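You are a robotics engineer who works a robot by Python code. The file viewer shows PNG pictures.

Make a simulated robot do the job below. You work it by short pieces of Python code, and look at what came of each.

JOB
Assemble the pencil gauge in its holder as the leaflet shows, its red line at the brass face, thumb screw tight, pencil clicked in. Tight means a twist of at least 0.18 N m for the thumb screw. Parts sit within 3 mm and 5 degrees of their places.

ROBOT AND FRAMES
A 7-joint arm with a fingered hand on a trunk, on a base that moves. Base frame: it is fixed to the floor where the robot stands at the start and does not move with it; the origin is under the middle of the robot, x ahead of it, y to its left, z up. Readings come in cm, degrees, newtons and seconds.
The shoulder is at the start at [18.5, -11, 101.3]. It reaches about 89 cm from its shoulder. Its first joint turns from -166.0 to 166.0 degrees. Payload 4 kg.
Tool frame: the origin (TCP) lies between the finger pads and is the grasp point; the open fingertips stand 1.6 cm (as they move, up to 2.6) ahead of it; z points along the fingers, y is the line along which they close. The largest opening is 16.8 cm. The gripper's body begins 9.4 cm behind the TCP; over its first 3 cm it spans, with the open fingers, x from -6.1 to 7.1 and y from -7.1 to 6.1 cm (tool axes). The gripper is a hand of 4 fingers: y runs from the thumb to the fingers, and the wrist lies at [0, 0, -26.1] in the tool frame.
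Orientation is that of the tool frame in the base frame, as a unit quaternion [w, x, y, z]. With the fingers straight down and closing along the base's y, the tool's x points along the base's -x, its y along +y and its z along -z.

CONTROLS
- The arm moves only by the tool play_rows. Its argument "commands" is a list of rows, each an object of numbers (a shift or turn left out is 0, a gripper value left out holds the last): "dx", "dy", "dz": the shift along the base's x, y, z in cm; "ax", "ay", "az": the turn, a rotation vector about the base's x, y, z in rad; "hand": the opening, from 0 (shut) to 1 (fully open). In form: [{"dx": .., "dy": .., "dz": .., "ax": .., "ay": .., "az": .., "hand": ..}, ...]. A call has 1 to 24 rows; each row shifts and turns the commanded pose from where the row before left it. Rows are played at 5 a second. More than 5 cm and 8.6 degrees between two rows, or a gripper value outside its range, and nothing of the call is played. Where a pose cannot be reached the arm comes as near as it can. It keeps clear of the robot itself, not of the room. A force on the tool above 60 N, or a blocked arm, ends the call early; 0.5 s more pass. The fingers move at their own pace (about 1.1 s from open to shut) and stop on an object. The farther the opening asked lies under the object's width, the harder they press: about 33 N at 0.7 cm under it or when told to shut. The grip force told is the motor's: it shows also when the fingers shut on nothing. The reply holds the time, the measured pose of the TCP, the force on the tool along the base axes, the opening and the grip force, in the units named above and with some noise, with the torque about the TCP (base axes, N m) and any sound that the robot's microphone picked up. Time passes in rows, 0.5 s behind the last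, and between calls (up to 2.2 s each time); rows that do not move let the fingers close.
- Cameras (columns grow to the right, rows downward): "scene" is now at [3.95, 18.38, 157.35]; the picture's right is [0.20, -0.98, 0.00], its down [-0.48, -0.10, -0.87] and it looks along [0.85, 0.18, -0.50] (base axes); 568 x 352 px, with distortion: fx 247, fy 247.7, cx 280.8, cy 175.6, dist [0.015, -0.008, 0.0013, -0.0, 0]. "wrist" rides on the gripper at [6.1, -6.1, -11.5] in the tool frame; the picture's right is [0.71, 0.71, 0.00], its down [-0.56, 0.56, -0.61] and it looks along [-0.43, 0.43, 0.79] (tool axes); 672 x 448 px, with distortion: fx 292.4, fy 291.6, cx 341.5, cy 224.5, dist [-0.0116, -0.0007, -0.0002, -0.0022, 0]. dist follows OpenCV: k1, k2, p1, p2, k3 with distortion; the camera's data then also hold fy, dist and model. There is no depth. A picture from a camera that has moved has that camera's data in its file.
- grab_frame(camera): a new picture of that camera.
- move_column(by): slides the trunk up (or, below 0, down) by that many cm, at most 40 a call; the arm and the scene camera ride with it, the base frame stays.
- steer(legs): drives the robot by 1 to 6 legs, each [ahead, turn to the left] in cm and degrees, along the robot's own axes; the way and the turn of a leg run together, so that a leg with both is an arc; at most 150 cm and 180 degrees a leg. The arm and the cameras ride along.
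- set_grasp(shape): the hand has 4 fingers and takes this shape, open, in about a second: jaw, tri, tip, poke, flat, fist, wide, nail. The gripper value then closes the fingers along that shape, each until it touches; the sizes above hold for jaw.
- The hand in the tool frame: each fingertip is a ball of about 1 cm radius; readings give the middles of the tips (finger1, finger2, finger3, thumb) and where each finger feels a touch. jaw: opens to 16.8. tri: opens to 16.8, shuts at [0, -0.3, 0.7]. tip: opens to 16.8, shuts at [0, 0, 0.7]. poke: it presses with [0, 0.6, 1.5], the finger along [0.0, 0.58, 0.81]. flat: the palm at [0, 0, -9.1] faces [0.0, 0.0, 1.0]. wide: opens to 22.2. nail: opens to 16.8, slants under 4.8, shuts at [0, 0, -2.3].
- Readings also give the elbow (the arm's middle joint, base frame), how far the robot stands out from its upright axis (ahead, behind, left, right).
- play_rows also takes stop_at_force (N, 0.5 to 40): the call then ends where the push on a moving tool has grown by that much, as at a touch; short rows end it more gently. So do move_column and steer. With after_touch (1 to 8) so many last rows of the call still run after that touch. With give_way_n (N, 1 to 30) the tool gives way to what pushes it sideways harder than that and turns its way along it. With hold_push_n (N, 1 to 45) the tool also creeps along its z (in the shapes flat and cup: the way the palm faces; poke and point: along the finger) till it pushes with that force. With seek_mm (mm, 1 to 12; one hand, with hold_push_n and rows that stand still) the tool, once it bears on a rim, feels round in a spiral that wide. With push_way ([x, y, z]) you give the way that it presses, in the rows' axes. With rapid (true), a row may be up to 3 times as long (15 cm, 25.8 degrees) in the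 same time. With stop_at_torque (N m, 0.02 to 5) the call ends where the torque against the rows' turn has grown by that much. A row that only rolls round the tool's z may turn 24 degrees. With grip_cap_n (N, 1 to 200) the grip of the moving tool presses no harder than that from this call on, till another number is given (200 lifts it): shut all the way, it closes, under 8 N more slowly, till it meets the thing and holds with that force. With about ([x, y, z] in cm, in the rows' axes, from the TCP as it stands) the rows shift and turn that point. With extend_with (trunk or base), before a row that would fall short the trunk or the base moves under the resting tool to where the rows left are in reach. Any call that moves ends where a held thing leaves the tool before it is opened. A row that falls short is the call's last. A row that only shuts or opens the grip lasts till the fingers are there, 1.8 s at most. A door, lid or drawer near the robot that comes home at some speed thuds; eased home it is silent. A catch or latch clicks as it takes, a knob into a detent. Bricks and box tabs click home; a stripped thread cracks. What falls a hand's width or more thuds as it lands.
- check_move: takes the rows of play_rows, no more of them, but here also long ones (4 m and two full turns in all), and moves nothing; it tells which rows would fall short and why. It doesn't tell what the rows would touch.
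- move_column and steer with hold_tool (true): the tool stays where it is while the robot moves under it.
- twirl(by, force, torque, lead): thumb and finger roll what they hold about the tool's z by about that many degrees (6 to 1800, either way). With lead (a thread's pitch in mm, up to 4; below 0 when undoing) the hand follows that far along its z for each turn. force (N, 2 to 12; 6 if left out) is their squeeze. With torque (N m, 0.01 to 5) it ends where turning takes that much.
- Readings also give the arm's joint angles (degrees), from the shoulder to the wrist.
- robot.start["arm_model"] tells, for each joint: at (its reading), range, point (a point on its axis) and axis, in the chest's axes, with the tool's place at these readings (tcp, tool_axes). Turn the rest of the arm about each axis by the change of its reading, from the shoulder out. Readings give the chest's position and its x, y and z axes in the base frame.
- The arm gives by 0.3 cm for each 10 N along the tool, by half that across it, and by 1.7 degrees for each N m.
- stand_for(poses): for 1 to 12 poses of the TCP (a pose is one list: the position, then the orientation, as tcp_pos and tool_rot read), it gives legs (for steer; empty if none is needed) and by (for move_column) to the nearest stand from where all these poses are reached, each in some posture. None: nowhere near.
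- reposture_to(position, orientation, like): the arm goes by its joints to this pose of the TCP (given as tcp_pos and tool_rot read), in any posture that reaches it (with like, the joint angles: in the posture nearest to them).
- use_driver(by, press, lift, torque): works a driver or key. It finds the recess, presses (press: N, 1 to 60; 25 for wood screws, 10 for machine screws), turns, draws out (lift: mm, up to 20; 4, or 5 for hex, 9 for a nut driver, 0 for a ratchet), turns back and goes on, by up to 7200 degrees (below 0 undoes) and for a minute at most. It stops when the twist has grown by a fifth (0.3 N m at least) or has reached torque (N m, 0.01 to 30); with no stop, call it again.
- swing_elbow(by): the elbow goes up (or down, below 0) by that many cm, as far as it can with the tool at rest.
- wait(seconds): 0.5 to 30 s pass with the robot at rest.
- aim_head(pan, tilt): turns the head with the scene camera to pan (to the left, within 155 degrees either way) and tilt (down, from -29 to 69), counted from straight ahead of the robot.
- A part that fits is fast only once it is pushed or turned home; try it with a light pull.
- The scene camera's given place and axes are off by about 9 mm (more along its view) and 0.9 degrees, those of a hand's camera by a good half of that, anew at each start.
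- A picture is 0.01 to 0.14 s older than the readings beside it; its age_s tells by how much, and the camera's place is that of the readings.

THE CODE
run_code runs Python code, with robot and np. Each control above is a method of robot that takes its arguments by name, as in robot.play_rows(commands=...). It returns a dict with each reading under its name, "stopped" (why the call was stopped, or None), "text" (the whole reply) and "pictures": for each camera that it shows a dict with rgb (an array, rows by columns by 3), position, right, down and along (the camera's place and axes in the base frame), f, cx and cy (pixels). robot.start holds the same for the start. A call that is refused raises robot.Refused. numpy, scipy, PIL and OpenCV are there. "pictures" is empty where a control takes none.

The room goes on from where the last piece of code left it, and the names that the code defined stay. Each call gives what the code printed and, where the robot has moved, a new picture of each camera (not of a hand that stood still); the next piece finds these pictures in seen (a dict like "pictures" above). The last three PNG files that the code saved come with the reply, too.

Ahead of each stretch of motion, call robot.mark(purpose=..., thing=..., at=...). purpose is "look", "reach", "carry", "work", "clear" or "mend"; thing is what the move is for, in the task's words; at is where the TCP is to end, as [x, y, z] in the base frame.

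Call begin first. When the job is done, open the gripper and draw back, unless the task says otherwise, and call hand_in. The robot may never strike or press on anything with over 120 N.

Request:
begin()

```text
The code runs in /workdir/runs/start0.
clock: 0.0
tcp_pos: [45.63, -0.35, 113.39]
tool_rot: [0.001, 0.001, 1.0, 0.0]
force: [-0.1, -1.1, 0.2]
moment: [-0.02, 0.04, 0.02]
gripper_width: 16.78
grip_force: 0.1
shape: jaw
fingertips: [[9.3, 0.03, 0.68], [0.02, 9.38, 0.73], [-9.3, 0.0, 0.75], [0.02, -9.32, 0.69]]
joint angles: [41.4, -56.2, -5.2, 95.1, -26.5, 90.1, -48.7]
elbow: [19.57, -10.93, 135.9]
trunk travel left (down, up): [-57.7, 1.3]
robot x, y, heading: [-0.15, 0.03, 0.1]
stands out: [56.2, 25.5, 26.7, 26.7]
chest position: [0.07, -0.0, 109.33]
chest axes: [[1.0, 0.0, 0.0], [0.0, 1.0, 0.0], [0.0, 0.0, 1.0]]
head pan, tilt: [11.8, 29.7]
at 0 s; pictures: scene, wrist
```

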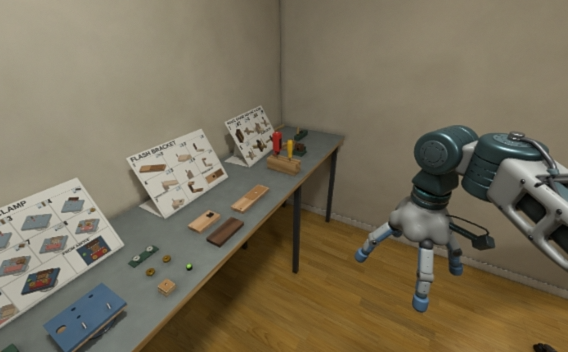

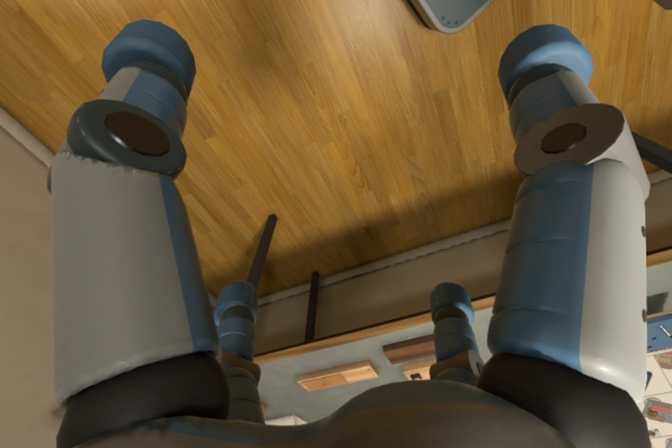

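```python
from PIL import Image
import os
print(os.getcwd())
print({k:v for k,v in robot.start.items() if k not in('pictures','text')})
p=robot.start['pictures']
for c in p:
    print(c,{k:v for k,v in p[c].items() if k!='rgb'})
im=Image.fromarray(p['scene']['rgb'])
im.resize((568*3,352*3),Image.LANCZOS).save('s0.png')
```

```text
/workdir/runs/start0
{'stopped': None, 'clock': 0.0, 'tcp_pos': [45.63, -0.35, 113.39], 'tool_rot': [0.001, 0.001, 1.0, 0.0], 'force': [-0.1, -1.1, 0.2], 'moment': [-0.02, 0.04, 0.02], 'gripper_width': 16.78, 'grip_force': 0.1, 'shape': 'jaw', 'fingertips': [[9.3, 0.03, 0.68], [0.02, 9.38, 0.73], [-9.3, 0.0, 0.75], [0.02, -9.32, 0.69]], 'joint angles': [41.4, -56.2, -5.2, 95.1, -26.5, 90.1, -48.7], 'elbow': [19.57, -10.93, 135.9], 'trunk travel left (down, up)': [-57.7, 1.3], 'robot x, y, heading': [-0.15, 0.03, 0.1], 'stands out': [56.2, 25.5, 26.7, 26.7], 'chest position': [0.07, -0.0, 109.33], 'chest axes': [[1.0, 0.0, 0.0], [0.0, 1.0, 0.0], [0.0, 0.0, 1.0]], 'head pan, tilt': [11.8, 29.7], 'arm_model': {'at': [41.39, -56.23, -5.2, 95.11, -26.45, 90.08, -48.7], 'range': [[-164.0, 164.0], [-135.0, 135.0], [-84.0, 118.0], [2.0, 147.0], [-84.0, 84.0], [-115.0, 115.0], [-172.0, 172.0]], 'point': [[6.0, 0.0, -15.97], [18.45, -10.98, -7.97], [18.45, -10.98, 0.01], [19.62, -10.67, 26.45], [40.06, -5.25, 30.08], [45.69, -0.31, 30.09], [45.69, -0.31, 23.09]], 'axis': [[0.0, 0.0, -1.0], [0.0, 0.0, -1.0], [-0.2561, 0.9666, 0.0], [-0.2561, 0.9666, 0.0], [0.0015, 0.0004, -1.0], [-0.6599, 0.7514, -0.0007], [0.0004, -0.0006, -1.0]], 'slides': [False, False, False, False, False, False, False], 'tcp': [45.7, -0.32, 4.01], 'tool_axes': [[-1.0, 0.0001, -0.0004], [0.0001, 1.0, -0.0006], [0.0004, -0.0006, -1.0]]}}
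scene {'position': array([  3.95,  18.38, 157.35]), 'right': array([ 0.2042, -0.9789,  0.    ]), 'down': array([-0.485 , -0.1012, -0.8687]), 'along': array([ 0.8504,  0.1773, -0.4954]), 'f': 247.0, 'cx': 280.8, 'cy': 175.6, 'fy': 247.7, 'dist': array([ 0.015 , -0.008 ,  0.0013, -0.    ,  0.    ]), 'model': 'radial', 'age_s': 0.041}
wrist {'position': array([ 39.59,  -6.31, 124.81]), 'right': array([-0.7071,  0.7071, -0.001 ]), 'down': array([0.5581, 0.559 , 0.6132]), 'along': array([ 0.4341,  0.433 , -0.79  ]), 'f': 292.4, 'cx': 341.5, 'cy': 224.5, 'fy': 291.6, 'dist': array([-0.0116, -0.0007, -0.0002, -0.0022,  0.    ]), 'model': 'radial', 'age_s': 0.046}
at 0 s; pictures: s0.png
```

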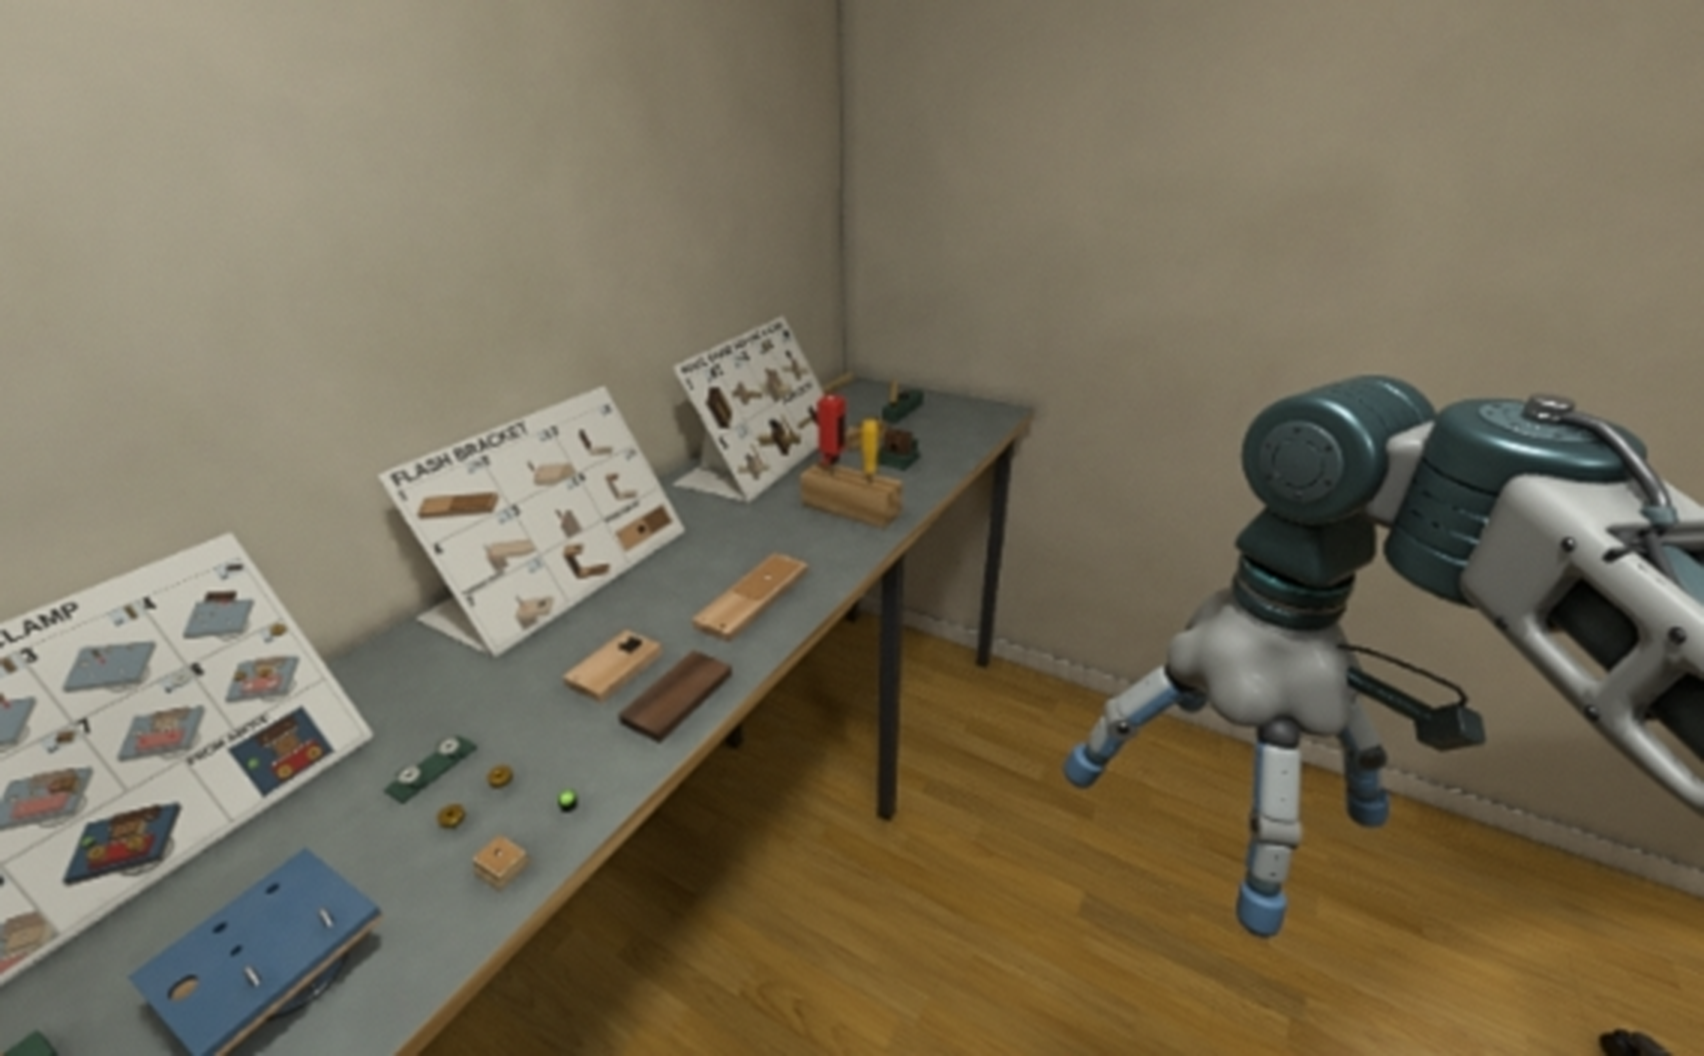

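```python
import cv2
from scipy.spatial.transform import Rotation as Rot
def Kof(c): return np.array([[c['f'],0,c['cx']],[0,c.get('fy',c['f']),c['cy']],[0,0,1.]])
def ray(c,u,v):
    q=cv2.undistortPoints(np.array([[[u,v]]],float),Kof(c),np.array(c['dist'],float))[0,0]
    d=q[0]*np.array(c['right'])+q[1]*np.array(c['down'])+np.array(c['along'])
    return np.array(c['position'],float),d/np.linalg.norm(d)
def onz(c,u,v,z):
    o,d=ray(c,u,v); return o+d*(z-o[2])/d[2]
def proj(c,P):
    P=np.atleast_2d(np.array(P,float))-np.array(c['position'])
    X=np.stack([P@np.array(c['right']),P@np.array(c['down']),P@np.array(c['along'])],1)
    uv,_=cv2.projectPoints(X,np.zeros(3),np.zeros(3),Kof(c),np.array(c['dist'],float))
    return uv[:,0,:]
def tri(obs):
    A=np.zeros((3,3));b=np.zeros(3)
    R=[]
    for c,u,v in obs:
        o,d=ray(c,u,v);M=np.eye(3)-np.outer(d,d);A+=M;b+=M@o;R.append((o,M))
    P=np.linalg.solve(A,b)
    return P,[round(float(np.linalg.norm(M@(P-o))),2) for o,M in R]
def crop(c,box,s,name,grid=None):
    from PIL import ImageDraw
    rgb=c['rgb'] if isinstance(c,dict) else c
    im=Image.fromarray(np.clip(rgb,0,255).astype(np.uint8)).crop(box)
    im=im.resize((int((box[2]-box[0])*s),int((box[3]-box[1])*s)),Image.BICUBIC)
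    if grid:
        d=ImageDraw.Draw(im)
        for x in range((box[0]//grid+1)*grid,box[2],grid):
            X=(x+.5-box[0])*s; d.line([(X,0),(X,8)],fill=(255,255,0)); d.text((X+2,8),str(x),fill=(255,255,0))
        for y in range((box[1]//grid+1)*grid,box[3],grid):
            Y=(y+.5-box[1])*s; d.line([(0,Y),(8,Y)],fill=(255,255,0)); d.text((10,Y-5),str(y),fill=(255,255,0))
    im.save(name); return im
np.set_printoptions(precision=2,suppress=True)
c0=p['scene']
f=lambda x:(x/3-0.33)
L1=onz(c0,f(887),f(818),0);L2=onz(c0,f(984),f(664),0);print(L1,L2)
for z in (70,75,80,85,90):
    print(z,[onz(c0,f(a),f(b),z) for a,b in [(400,1050),(890,550),(1032,410),(855,378),(330,660),(900,455)]])
    print('   ',proj(c0,[L1+[0,0,z],L2+[0,0,z]])*3)
print('wall base',onz(c0,f(930),f(635),0),onz(c0,f(1700),f(900),0))
crop(c0,(210,90,360,190),8,'s1.png')
```

```text
[131.14  33.58   0.  ] [196.42  11.96   0.  ]
70 [array([35.08, 73.  , 70.  ]), array([146.15,  37.26,  70.  ]), array([243.06,   4.8 ,  70.  ]), array([263.44,  68.12,  70.  ]), array([ 88.05, 130.67,  70.  ]), array([198.44,  42.32,  70.  ])]
    [[ 895.76  587.86]
 [1006.63  466.1 ]]
75 [array([33.3 , 69.87, 75.  ]), array([138.01,  36.18,  75.  ]), array([229.37,   5.58,  75.  ]), array([248.58,  65.27,  75.  ]), array([ 83.23, 124.25,  75.  ]), array([187.31,  40.95,  75.  ])]
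    [[ 896.63  567.56]
 [1008.63  449.48]]
80 [array([31.52, 66.74, 80.  ]), array([129.87,  35.1 ,  80.  ]), array([215.68,   6.36,  80.  ]), array([233.73,  62.43,  80.  ]), array([ 78.42, 117.82,  80.  ]), array([176.17,  39.58,  80.  ])]
    [[ 897.52  546.59]
 [1010.68  432.45]]
85 [array([29.74, 63.62, 85.  ]), array([121.73,  34.02,  85.  ]), array([202.  ,   7.13,  85.  ]), array([218.88,  59.58,  85.  ]), array([ 73.6 , 111.39,  85.  ]), array([165.04,  38.21,  85.  ])]
    [[ 898.45  524.92]
 [1012.79  414.99]]
90 [array([27.95, 60.49, 90.  ]), array([113.59,  32.94,  90.  ]), array([188.31,   7.91,  90.  ]), array([204.02,  56.73,  90.  ]), array([ 68.79, 104.96,  90.  ]), array([153.91,  36.84,  90.  ])]
    [[ 899.41  502.5 ]
 [1014.96  397.09]]
wall base [207.9   30.65   0.  ] [ 147.38 -151.24    0.  ]
at 0 s; pictures: s1.png
```

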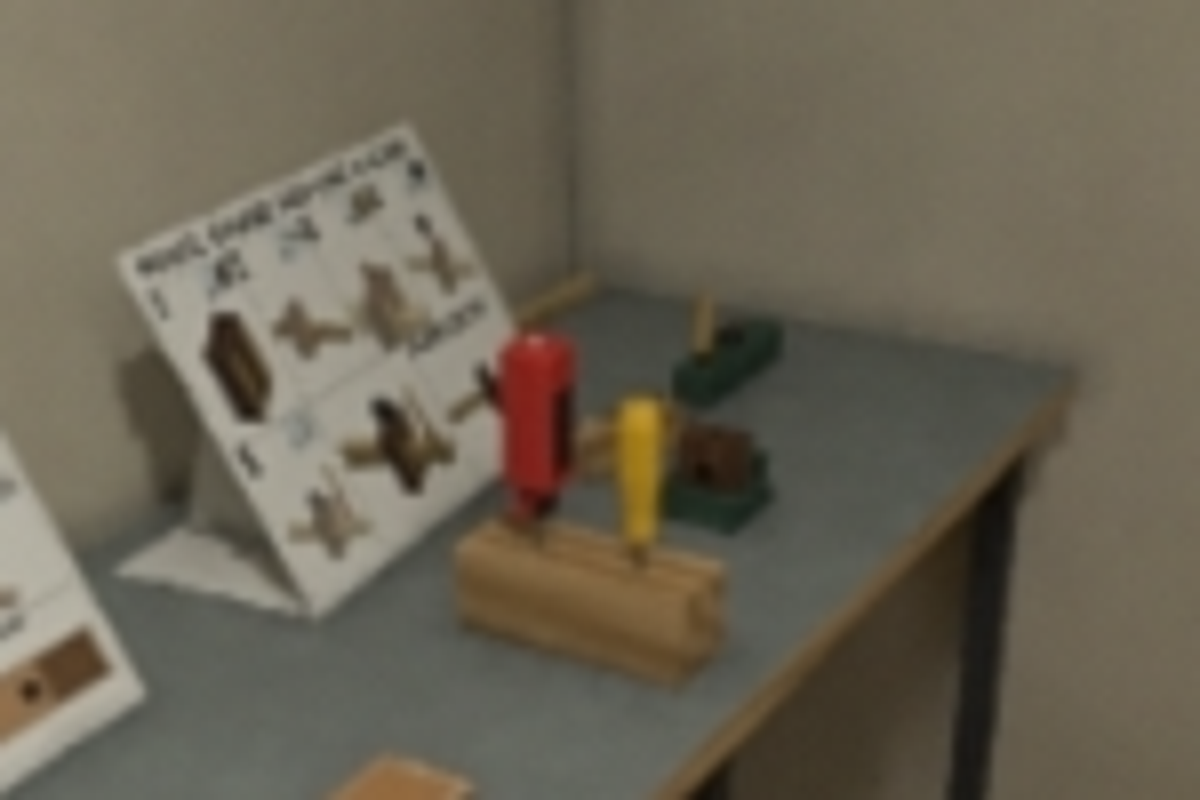

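```python
th=np.radians(-18.3)
U=np.array([np.cos(th),np.sin(th),0]);V=np.array([-np.sin(th),np.cos(th),0]);Z=np.array([0,0,1.])
def uv(P): P=np.array(P,float); return np.array([P@U,P@V,P[2]])
def xy(u,v,z): return u*U+v*V+z*Z
g=lambda a,b:(210+a/8-.5,90+b/8-.5)
for n,a,b,z in [('leaf bl',315,615,86),('leaf back',118,573,86),('block fr',680,685,86),('block fl',460,620,86),('holder',730,530,86),('rack near',700,405,86),('rack far',780,355,86),('corner',1072,368,86),('bcorner',590,285,86),('edge',650,790,86)]:
    print(n,uv(onz(c0,*g(a,b),z)))
print(uv(onz(c0,543,348,0)))
```

```text
leaf bl [106.29 104.43  86.  ]
leaf back [104.23 122.66  86.  ]
block fr [110.75  74.74  86.  ]
block fl [111.25  94.2   86.  ]
holder [136.49  83.27  86.  ]
rack near [160.7   98.35  86.  ]
rack far [177.27  97.48  86.  ]
corner [188.68  70.19  86.  ]
bcorner [187.16 125.69  86.  ]
edge [97.12 69.96 86.  ]
[139.53 -74.67   0.  ]
at 0 s; pictures: none, as the robot has not moved
```

```python
def show(r):
    print({k:v for k,v in r.items() if k not in('pictures','text')})
robot.mark(purpose="reach",thing="pencil gauge kit on the bench",at=list(map(float,xy(146,77,113.4))))
r=robot.steer(legs=[[30,-27],[71,0],[68.8,98.6]])
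print(r['text'])
robot.mark(purpose="look",thing="leaflet and parts of the pencil gauge",at=r['tcp_pos'])
r=robot.aim_head(pan=0,tilt=45)
print(r['text'])
```

```text
clock: 9.6
tcp_pos: [168.32, 23.51, 113.28]
tool_rot: [0.001, -0.557, 0.83, -0.001]
force: [0.7, 0.4, 0.1]
moment: [0.03, 0.0, -0.01]
gripper_width: 16.78
grip_force: 0.1
shape: jaw
fingertips: [[9.3, 0.03, 0.68], [0.02, 9.38, 0.73], [-9.3, 0.0, 0.75], [0.02, -9.32, 0.69]]
joint angles: [41.3, -56.1, -5.2, 95.1, -26.4, 90.2, -48.7]
elbow: [167.98, -4.82, 135.72]
trunk travel left (down, up): [-57.7, 1.3]
robot x, y, heading: [150.45, -18.42, 67.7]
stands out: [56.2, 26.0, 26.7, 26.7]
chest position: [150.71, -18.58, 109.32]
chest axes: [[0.3794, 0.9252, 0.0002], [-0.9252, 0.3794, 0.0001], [0.0, -0.0002, 1.0]]
head pan, tilt: [11.8, 29.7]
cut short: leg 3
clock: 10.8
tcp_pos: [168.29, 23.53, 113.27]
tool_rot: [0.001, -0.557, 0.83, -0.001]
force: [0.4, -0.2, -0.7]
moment: [0.03, 0.02, 0.02]
gripper_width: 16.78
grip_force: 0.2
shape: jaw
fingertips: [[9.3, 0.03, 0.68], [0.02, 9.38, 0.73], [-9.3, 0.0, 0.75], [0.02, -9.32, 0.69]]
joint angles: [41.3, -56.1, -5.3, 95.1, -26.4, 90.2, -48.7]
elbow: [167.9, -4.57, 135.79]
trunk travel left (down, up): [-57.7, 1.3]
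robot x, y, heading: [150.44, -18.43, 67.7]
stands out: [56.2, 26.0, 26.7, 26.7]
chest position: [150.71, -18.57, 109.32]
chest axes: [[0.3791, 0.9254, 0.0], [-0.9254, 0.3791, 0.0], [0.0, 0.0, 1.0]]
head pan, tilt: [0.1, 45.0]
at 11 s; pictures: scene, wrist
```

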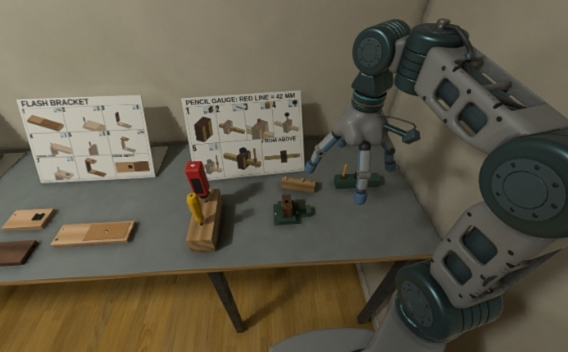

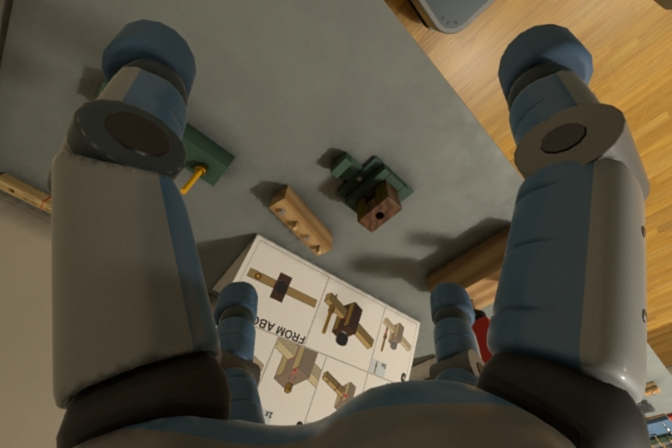

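```python
S1=seen['scene'];W1=seen['wrist']
def avg(cam,n=8):
    fs=[robot.grab_frame(camera=cam) for i in range(n)]
    fs=[f['pictures'][cam] if 'pictures' in f else f for f in fs]
    c=dict(fs[-1]); c['rgb']=np.mean([f['rgb'].astype(float) for f in fs],0); 
    for k in('position','right','down','along'): c[k]=np.mean([np.array(f[k],float) for f in fs],0)
    return c
S1=avg('scene');W1=avg('wrist')
crop(S1,(175,85,315,185),10,'a.png')
crop(S1,(260,150,400,240),10,'b.png',10)
im=crop(W1,(215,225,435,448),6,'c.png'); im.rotate(180+30,Image.BICUBIC,expand=False).save('c.png')
print(robot.grab_frame(camera='scene').keys())
```

```text
dict_keys(['stopped', 'text', 'taken', 'pictures'])
at 11 s; pictures: a.png, b.png, c.png
```

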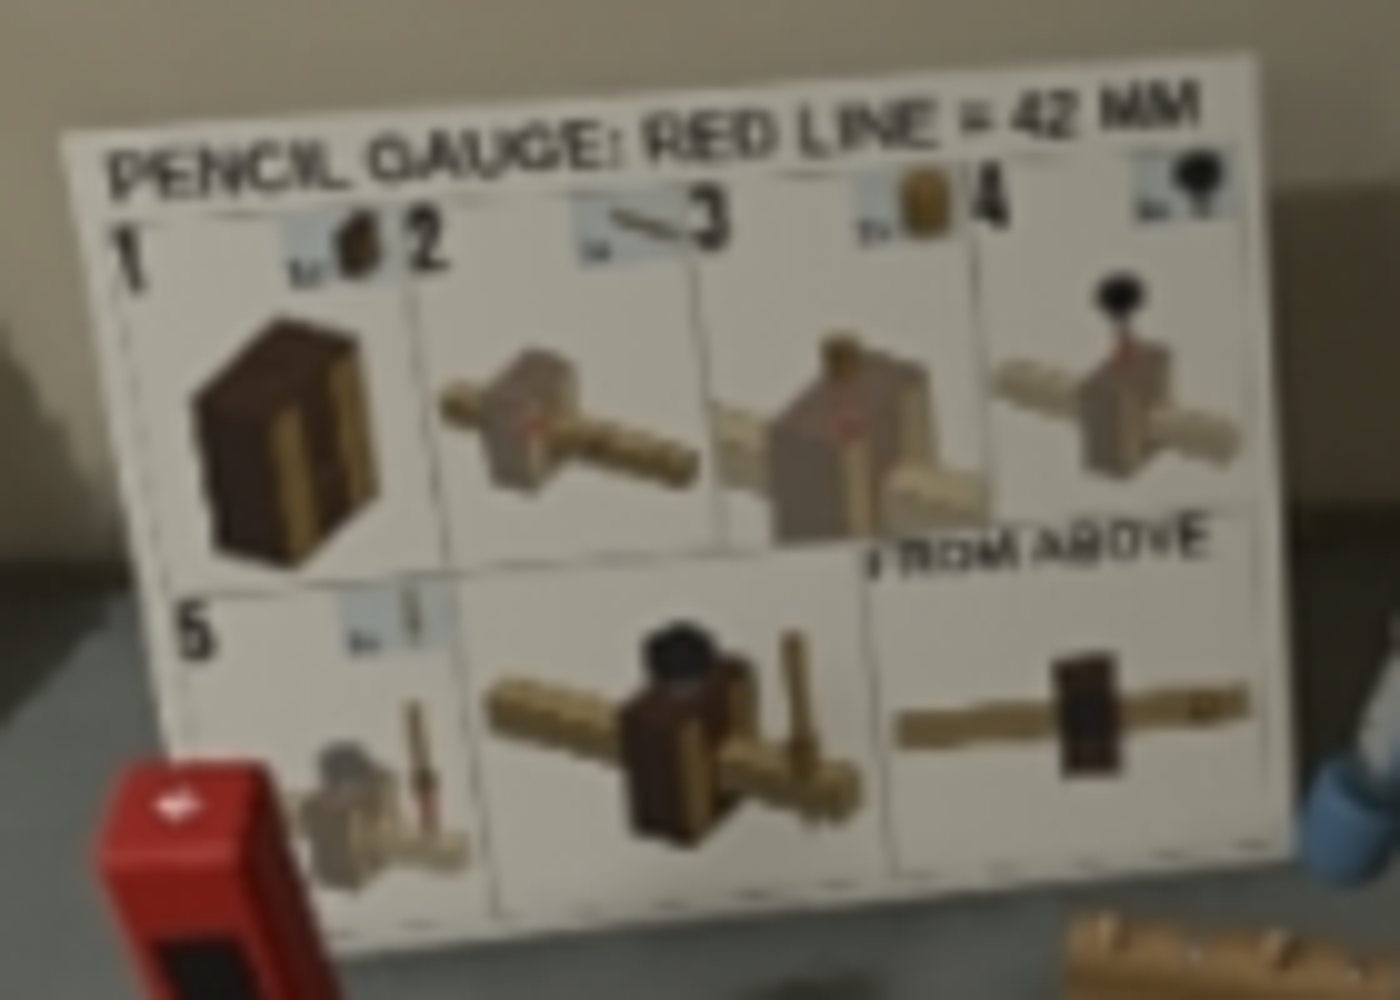

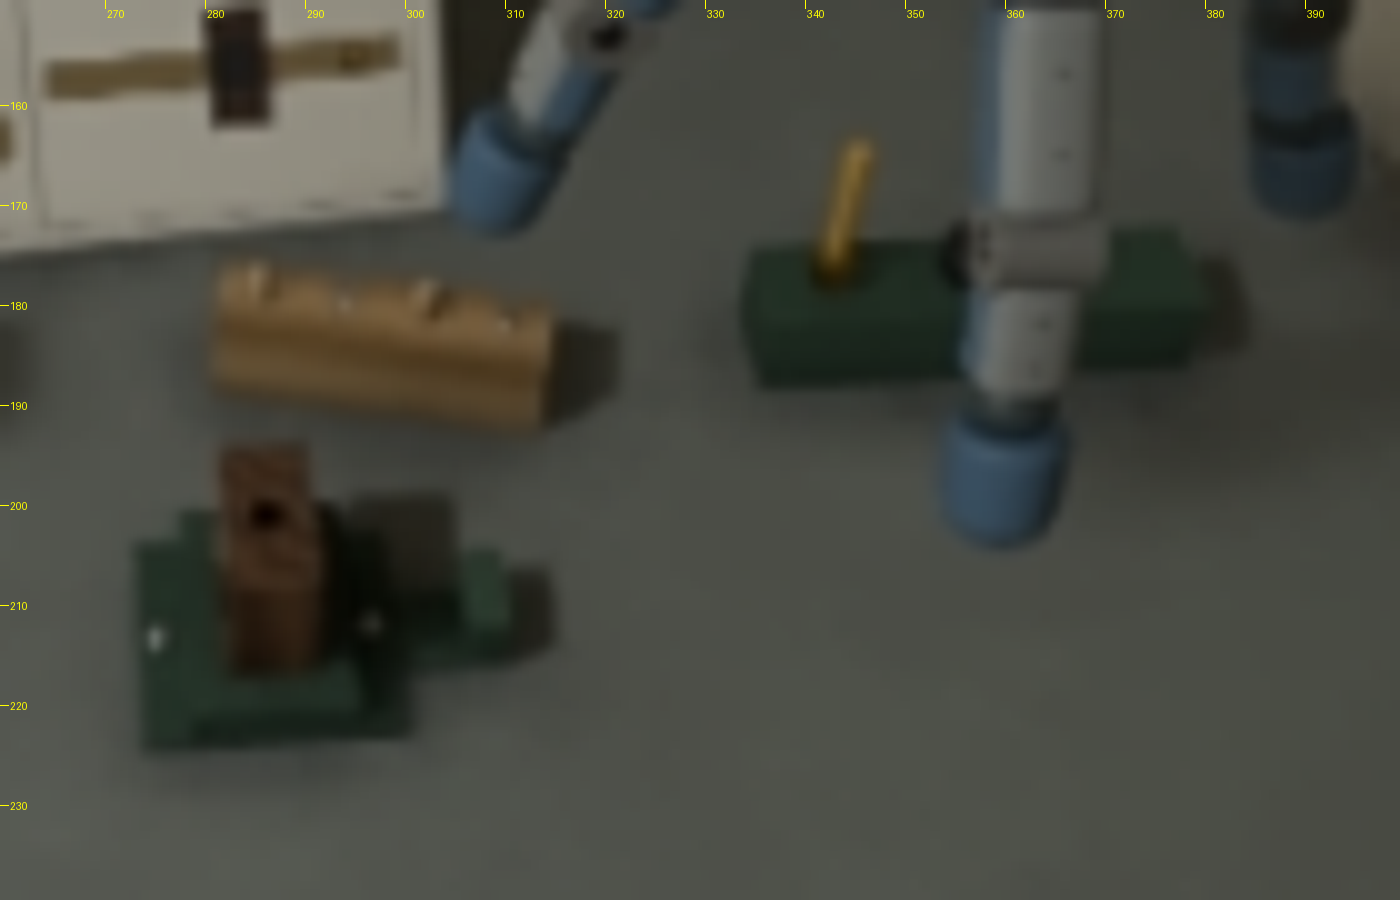

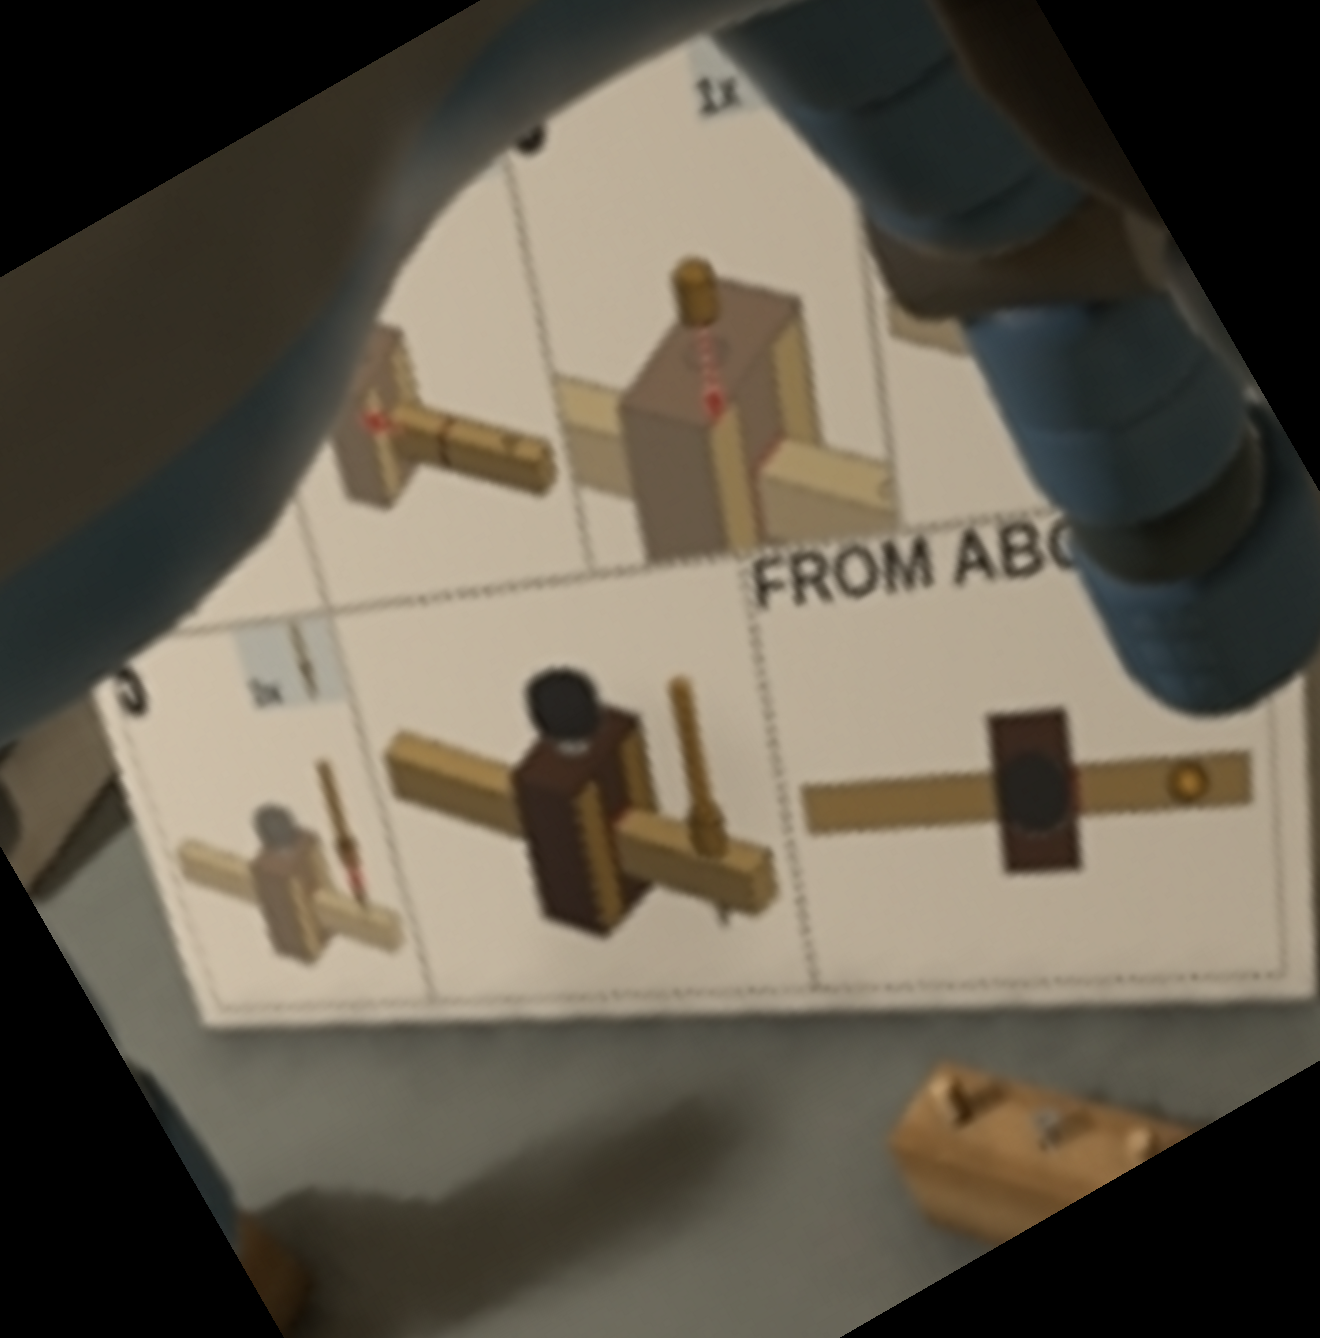

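```python
crop(W1,(310,130,430,250),10,'a.png',10)
crop(W1,(0,60,260,260),5,'b.png',20)
crop(S1,(290,90,470,270),7,'c.png',10)
print({k:v for k,v in S1.items() if k!='rgb'});print({k:v for k,v in W1.items() if k!='rgb'})
```

```text
{'position': array([136.71,  -9.65, 154.77]), 'right': array([ 0.93, -0.38,  0.  ]), 'down': array([-0.27, -0.65, -0.71]), 'along': array([ 0.27,  0.65, -0.71]), 'f': 247.0, 'cx': 280.8, 'cy': 175.6, 'fy': 247.7, 'dist': array([ 0.01, -0.01,  0.  , -0.  ,  0.  ]), 'model': 'radial', 'age_s': 0.031}
{'position': array([171.64,  15.53, 124.87]), 'right': array([-0.92, -0.39, -0.  ]), 'down': array([-0.3 ,  0.73,  0.62]), 'along': array([-0.24,  0.57, -0.79]), 'f': 292.4, 'cx': 341.5, 'cy': 224.5, 'fy': 291.6, 'dist': array([-0.01, -0.  , -0.  , -0.  ,  0.  ]), 'model': 'radial', 'age_s': 0.036}
at 11 s; pictures: a.png, b.png, c.png
```

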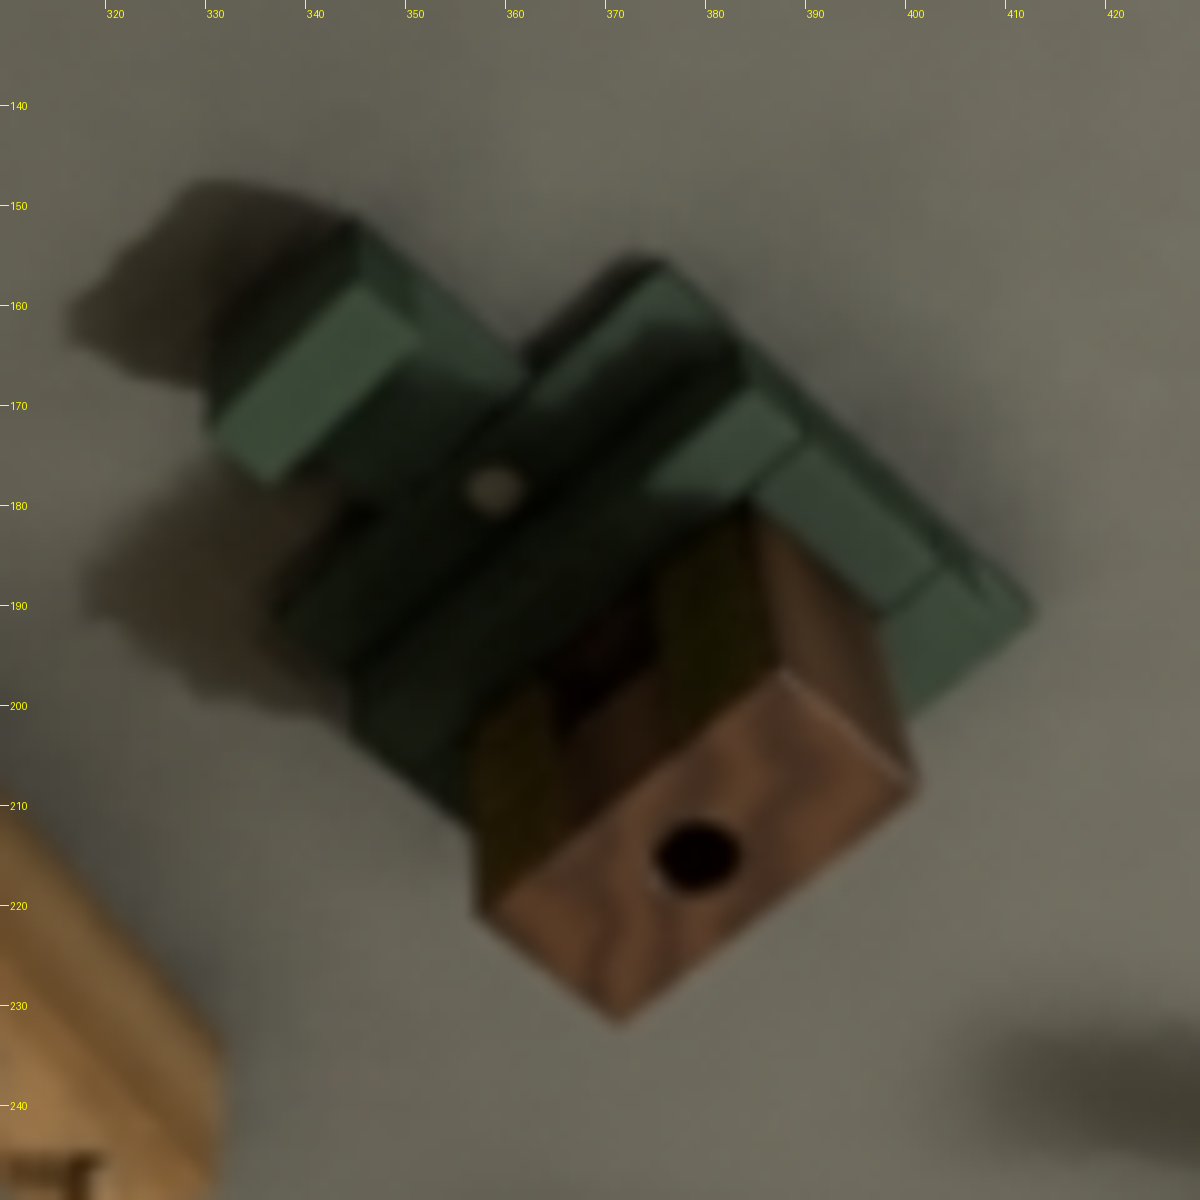

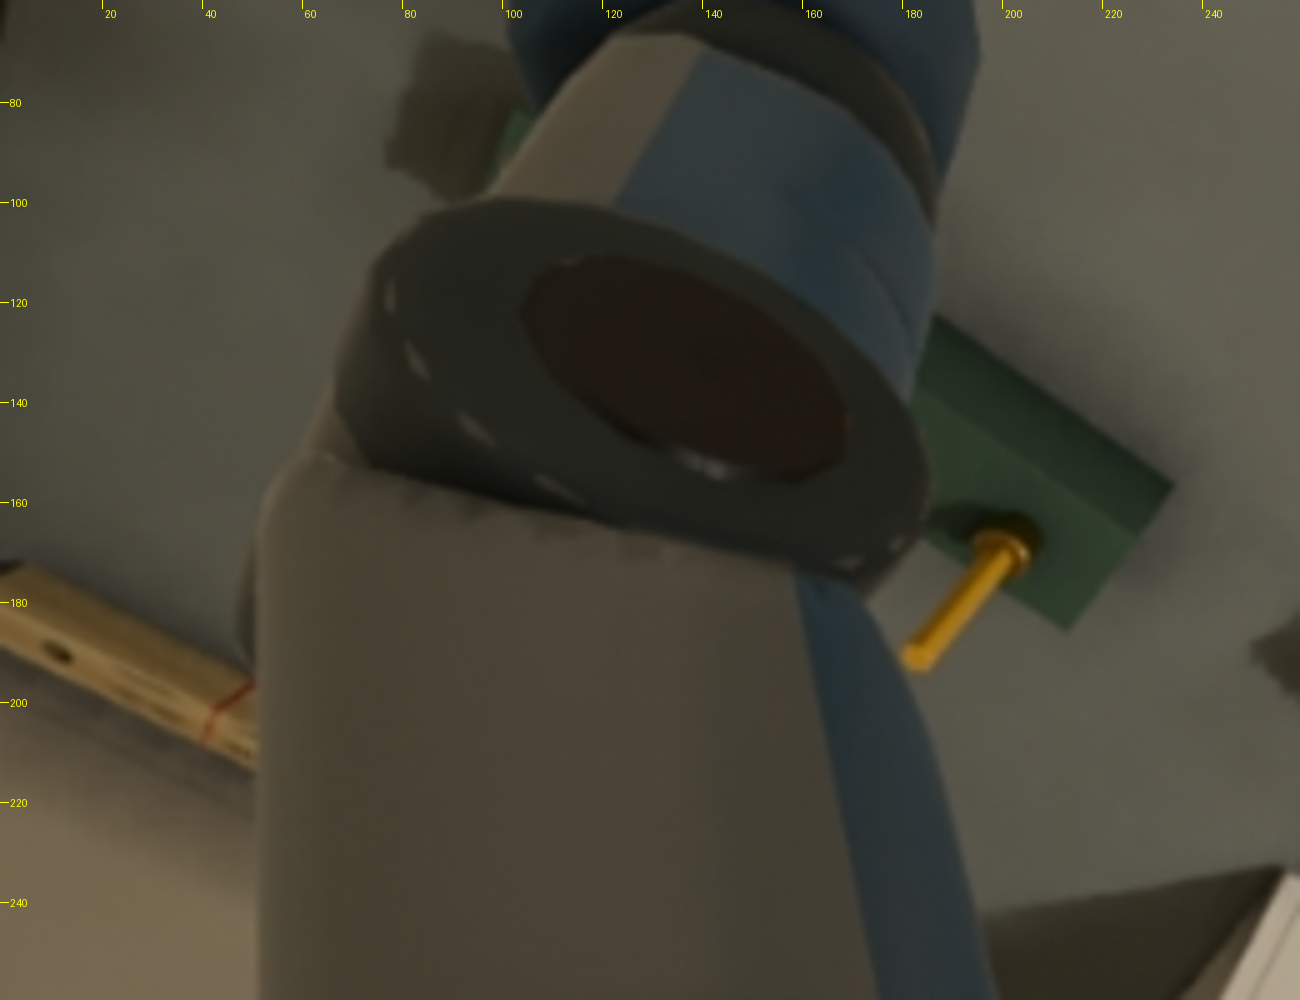

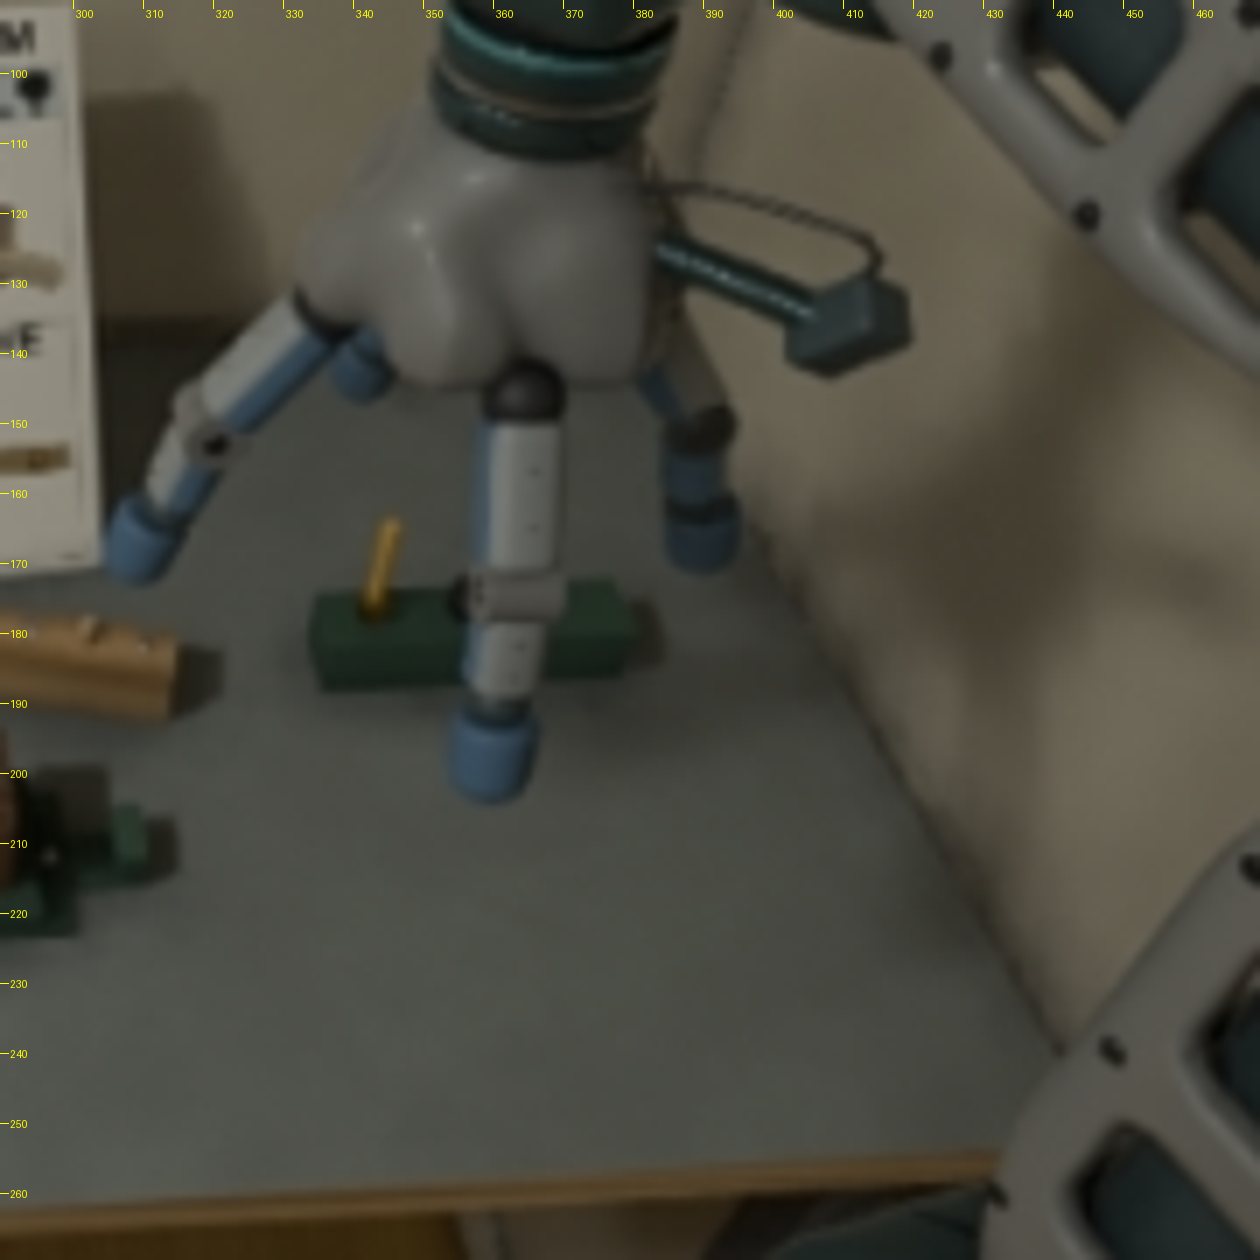

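```python
np.set_printoptions(precision=2,suppress=True)
def T(n,*obs):
    P,e=tri(obs);print(n,uv(P),e);return P
T('stock hole',(S1,286.1,200.9),(W1,379.3,215.0))
T('stock top near right',(S1,291.3,208.0),(W1,387.8,196.3))
T('stock top far left',(S1,281.3,193.8),(W1,371.2,232.0))
T('pencil top',(S1,345.3,164.3),(W1,183,191.2))
T('pencil top3',(S1,345.3,164.3),(W1,183,191.2),(c0,*g(707,298)))
T('rack near left bottom',(S1,335,188.3),(W1,234.3,156.5))
T('rack near left top',(S1,333.5,181),(W1,227.5,166.3))
T('plate near left',(S1,273.7,224.5),(W1,413,190.5))
T('post top',(S1,308,208.3),(W1,340.7,168))
T('leaf corner',(S1,304.8,170.2),(W1,256.5,233.5))
for z in (86,87.5):
  print(z,uv(onz(W1,11.2,190,z)),uv(onz(W1,42,203,z)),uv(onz(c0,*g(590,280),z)),uv(onz(c0,*g(520,315),z)))
print('edge',uv(onz(S1,300,262.5,86)),uv(onz(S1,420,255,86)),'wall',uv(onz(S1,440,238,86)),uv(onz(S1,402,170,86)),'back',uv(onz(S1,315,141,86)))
```

```text
stock hole [138.21  83.71  92.38] [0.58, 0.58]
stock top near right [139.62  80.74  92.47] [0.55, 0.55]
stock top far left [136.86  86.73  92.36] [0.65, 0.65]
pencil top [159.98  95.18  96.  ] [0.98, 0.98]
pencil top3 [160.02  96.34  96.01] [0.19, 1.82, 1.69]
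rack near left bottom [157.37  92.68  86.8 ] [0.89, 0.89]
rack near left top [157.11  93.97  88.71] [1.41, 1.41]
plate near left [133.84  79.64  85.85] [0.41, 0.41]
post top [145.64  83.26  88.51] [0.59, 0.59]
leaf corner [147.54 104.15  85.56] [0.82, 0.82]
86 [181.53 120.2   86.  ] [177.38 119.84  86.  ] [188.71 126.57  86.  ] [174.43 127.23  86.  ]
87.5 [180.63 118.21  87.5 ] [176.64 117.87  87.5 ] [184.7 124.3  87.5] [170.72 124.95  87.5 ]
edge [140.66  66.47  86.  ] [176.51  66.47  86.  ] wall [185.4   71.58  86.  ] [186.34 102.32  86.  ] back [154.67 123.67  86.  ]
at 11 s; pictures: none, as the robot has not moved
```

```python
from PIL import ImageDraw
def qrot(q): return Rot.from_quat([q[1],q[2],q[3],q[0]]).as_matrix()
def rotq(R): q=Rot.from_matrix(R).as_quat(); return [float(q[3]),float(q[0]),float(q[1]),float(q[2])]
AM=robot.start['arm_model']
def fk(r,ang=None):
    ang=r['joint angles'] if ang is None else ang
    pts=np.array(AM['point']+[AM['tcp']],float);ax=np.array(AM['axis'],float)
    for i in range(7):
        R=Rot.from_rotvec(ax[i]/np.linalg.norm(ax[i])*np.radians(ang[i]-AM['at'][i])).as_matrix()
        pts[i+1:]=(pts[i+1:]-pts[i])@R.T+pts[i]; ax[i+1:]=ax[i+1:]@R.T
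    C=np.array(r['chest axes'])
    return pts@C+np.array(r['chest position'])
J=fk(r);print(np.array([uv(j) for j in J]))
im=crop(S1,(250,200,568,352),4,'a.png',20);d=ImageDraw.Draw(im)
for j in (0,1):
  for z in (80,85,90,95,100,105,110):
    q=proj(S1,[J[j][0],J[j][1],z])[0];x,y=(q[0]+.5-250)*4,(q[1]+.5-200)*4;d.ellipse([x-3,y-3,x+3,y+3],fill='red');d.text((x+5,y),str(z))
im.save('a.png')
def toolR(yaw,tilt=0,tdir=0):
    # yaw: heading of tool y in bench coords (deg from +u); tilt: fingers lean toward bench direction tdir
    y=np.cos(np.radians(yaw))*U+np.sin(np.radians(yaw))*V; z=-Z; x=np.cross(y,z)
    R=np.stack([x,y,z],1)
    t=np.cos(np.radians(tdir))*U+np.sin(np.radians(tdir))*V
    return Rot.from_rotvec(np.cross(-Z,t)*np.radians(tilt)).as_matrix()@R
Rn=qrot(r['tool_rot']);print(uv(Rn[:,0]),uv(Rn[:,1]))
for tl in (0,15,25):
  print(tl,robot.stand_for(poses=[list(map(float,xy(174,119,87.7)))+rotq(toolR(135,tl,90)),list(map(float,xy(146,84,90)))+rotq(toolR(135,tl,90))])['text'])
```

```text
[[149.33  35.68  93.35]
 [161.13  47.35 101.35]
 [161.13  47.35 109.33]
 [160.92  48.5  135.77]
 [156.94  69.26 139.44]
 [152.41  75.23 139.47]
 [152.42  75.23 132.47]
 [152.45  75.24 113.39]]
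[-0.07 -1.   -0.  ] [-1.    0.07 -0.  ]
0 legs: [[30.0, 0.0]]
by: -20.0
15 legs: [[15.0, 0.0]]
by: 0.0
25 legs: [[15.0, 0.0]]
by: 0.0
at 11 s; pictures: scene, wrist, a.png
```

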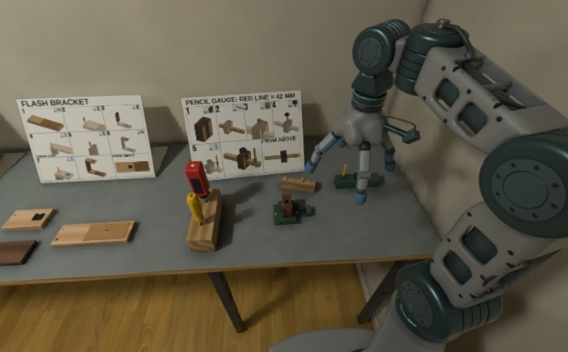

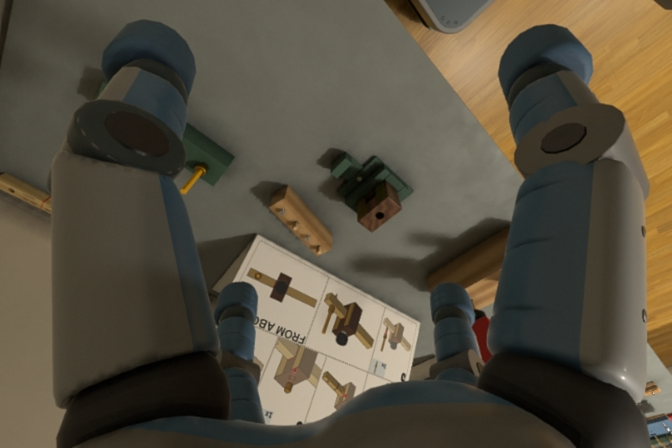

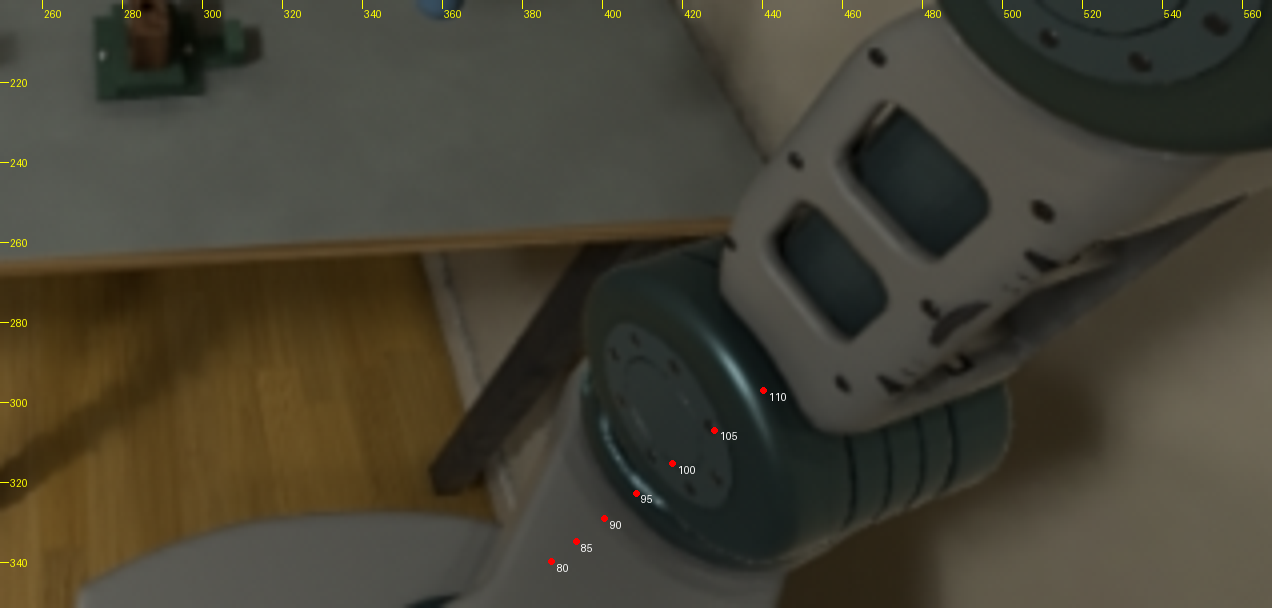

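```python
def bright(c,gain=1.8,gam=0.8):
    d=dict(c); d['rgb']=255*np.clip(np.array(c['rgb'],float)/255*gain,0,1)**gam; return d
crop(bright(W1,1.5),(0,150,80,270),9,'a.png',10)
crop(bright(W1,1.5),(0,0,100,100),8,'b.png',10)
crop(bright(W1,1.5),(180,210,270,310),9,'c.png',10)
for px in [(0,199),(50,227),(200,262),(0,30),(5,0)]: print(px,uv(onz(W1,*px,86)))
```

```text
(0, 199) [182.71 123.44  86.  ]
(50, 227) [175.45 124.73  86.  ]
(200, 262) [152.35 115.76  86.  ]
(0, 30) [185.3  95.7  86. ]
(5, 0) [185.22  92.06  86.  ]
at 11 s; pictures: a.png, b.png, c.png
```

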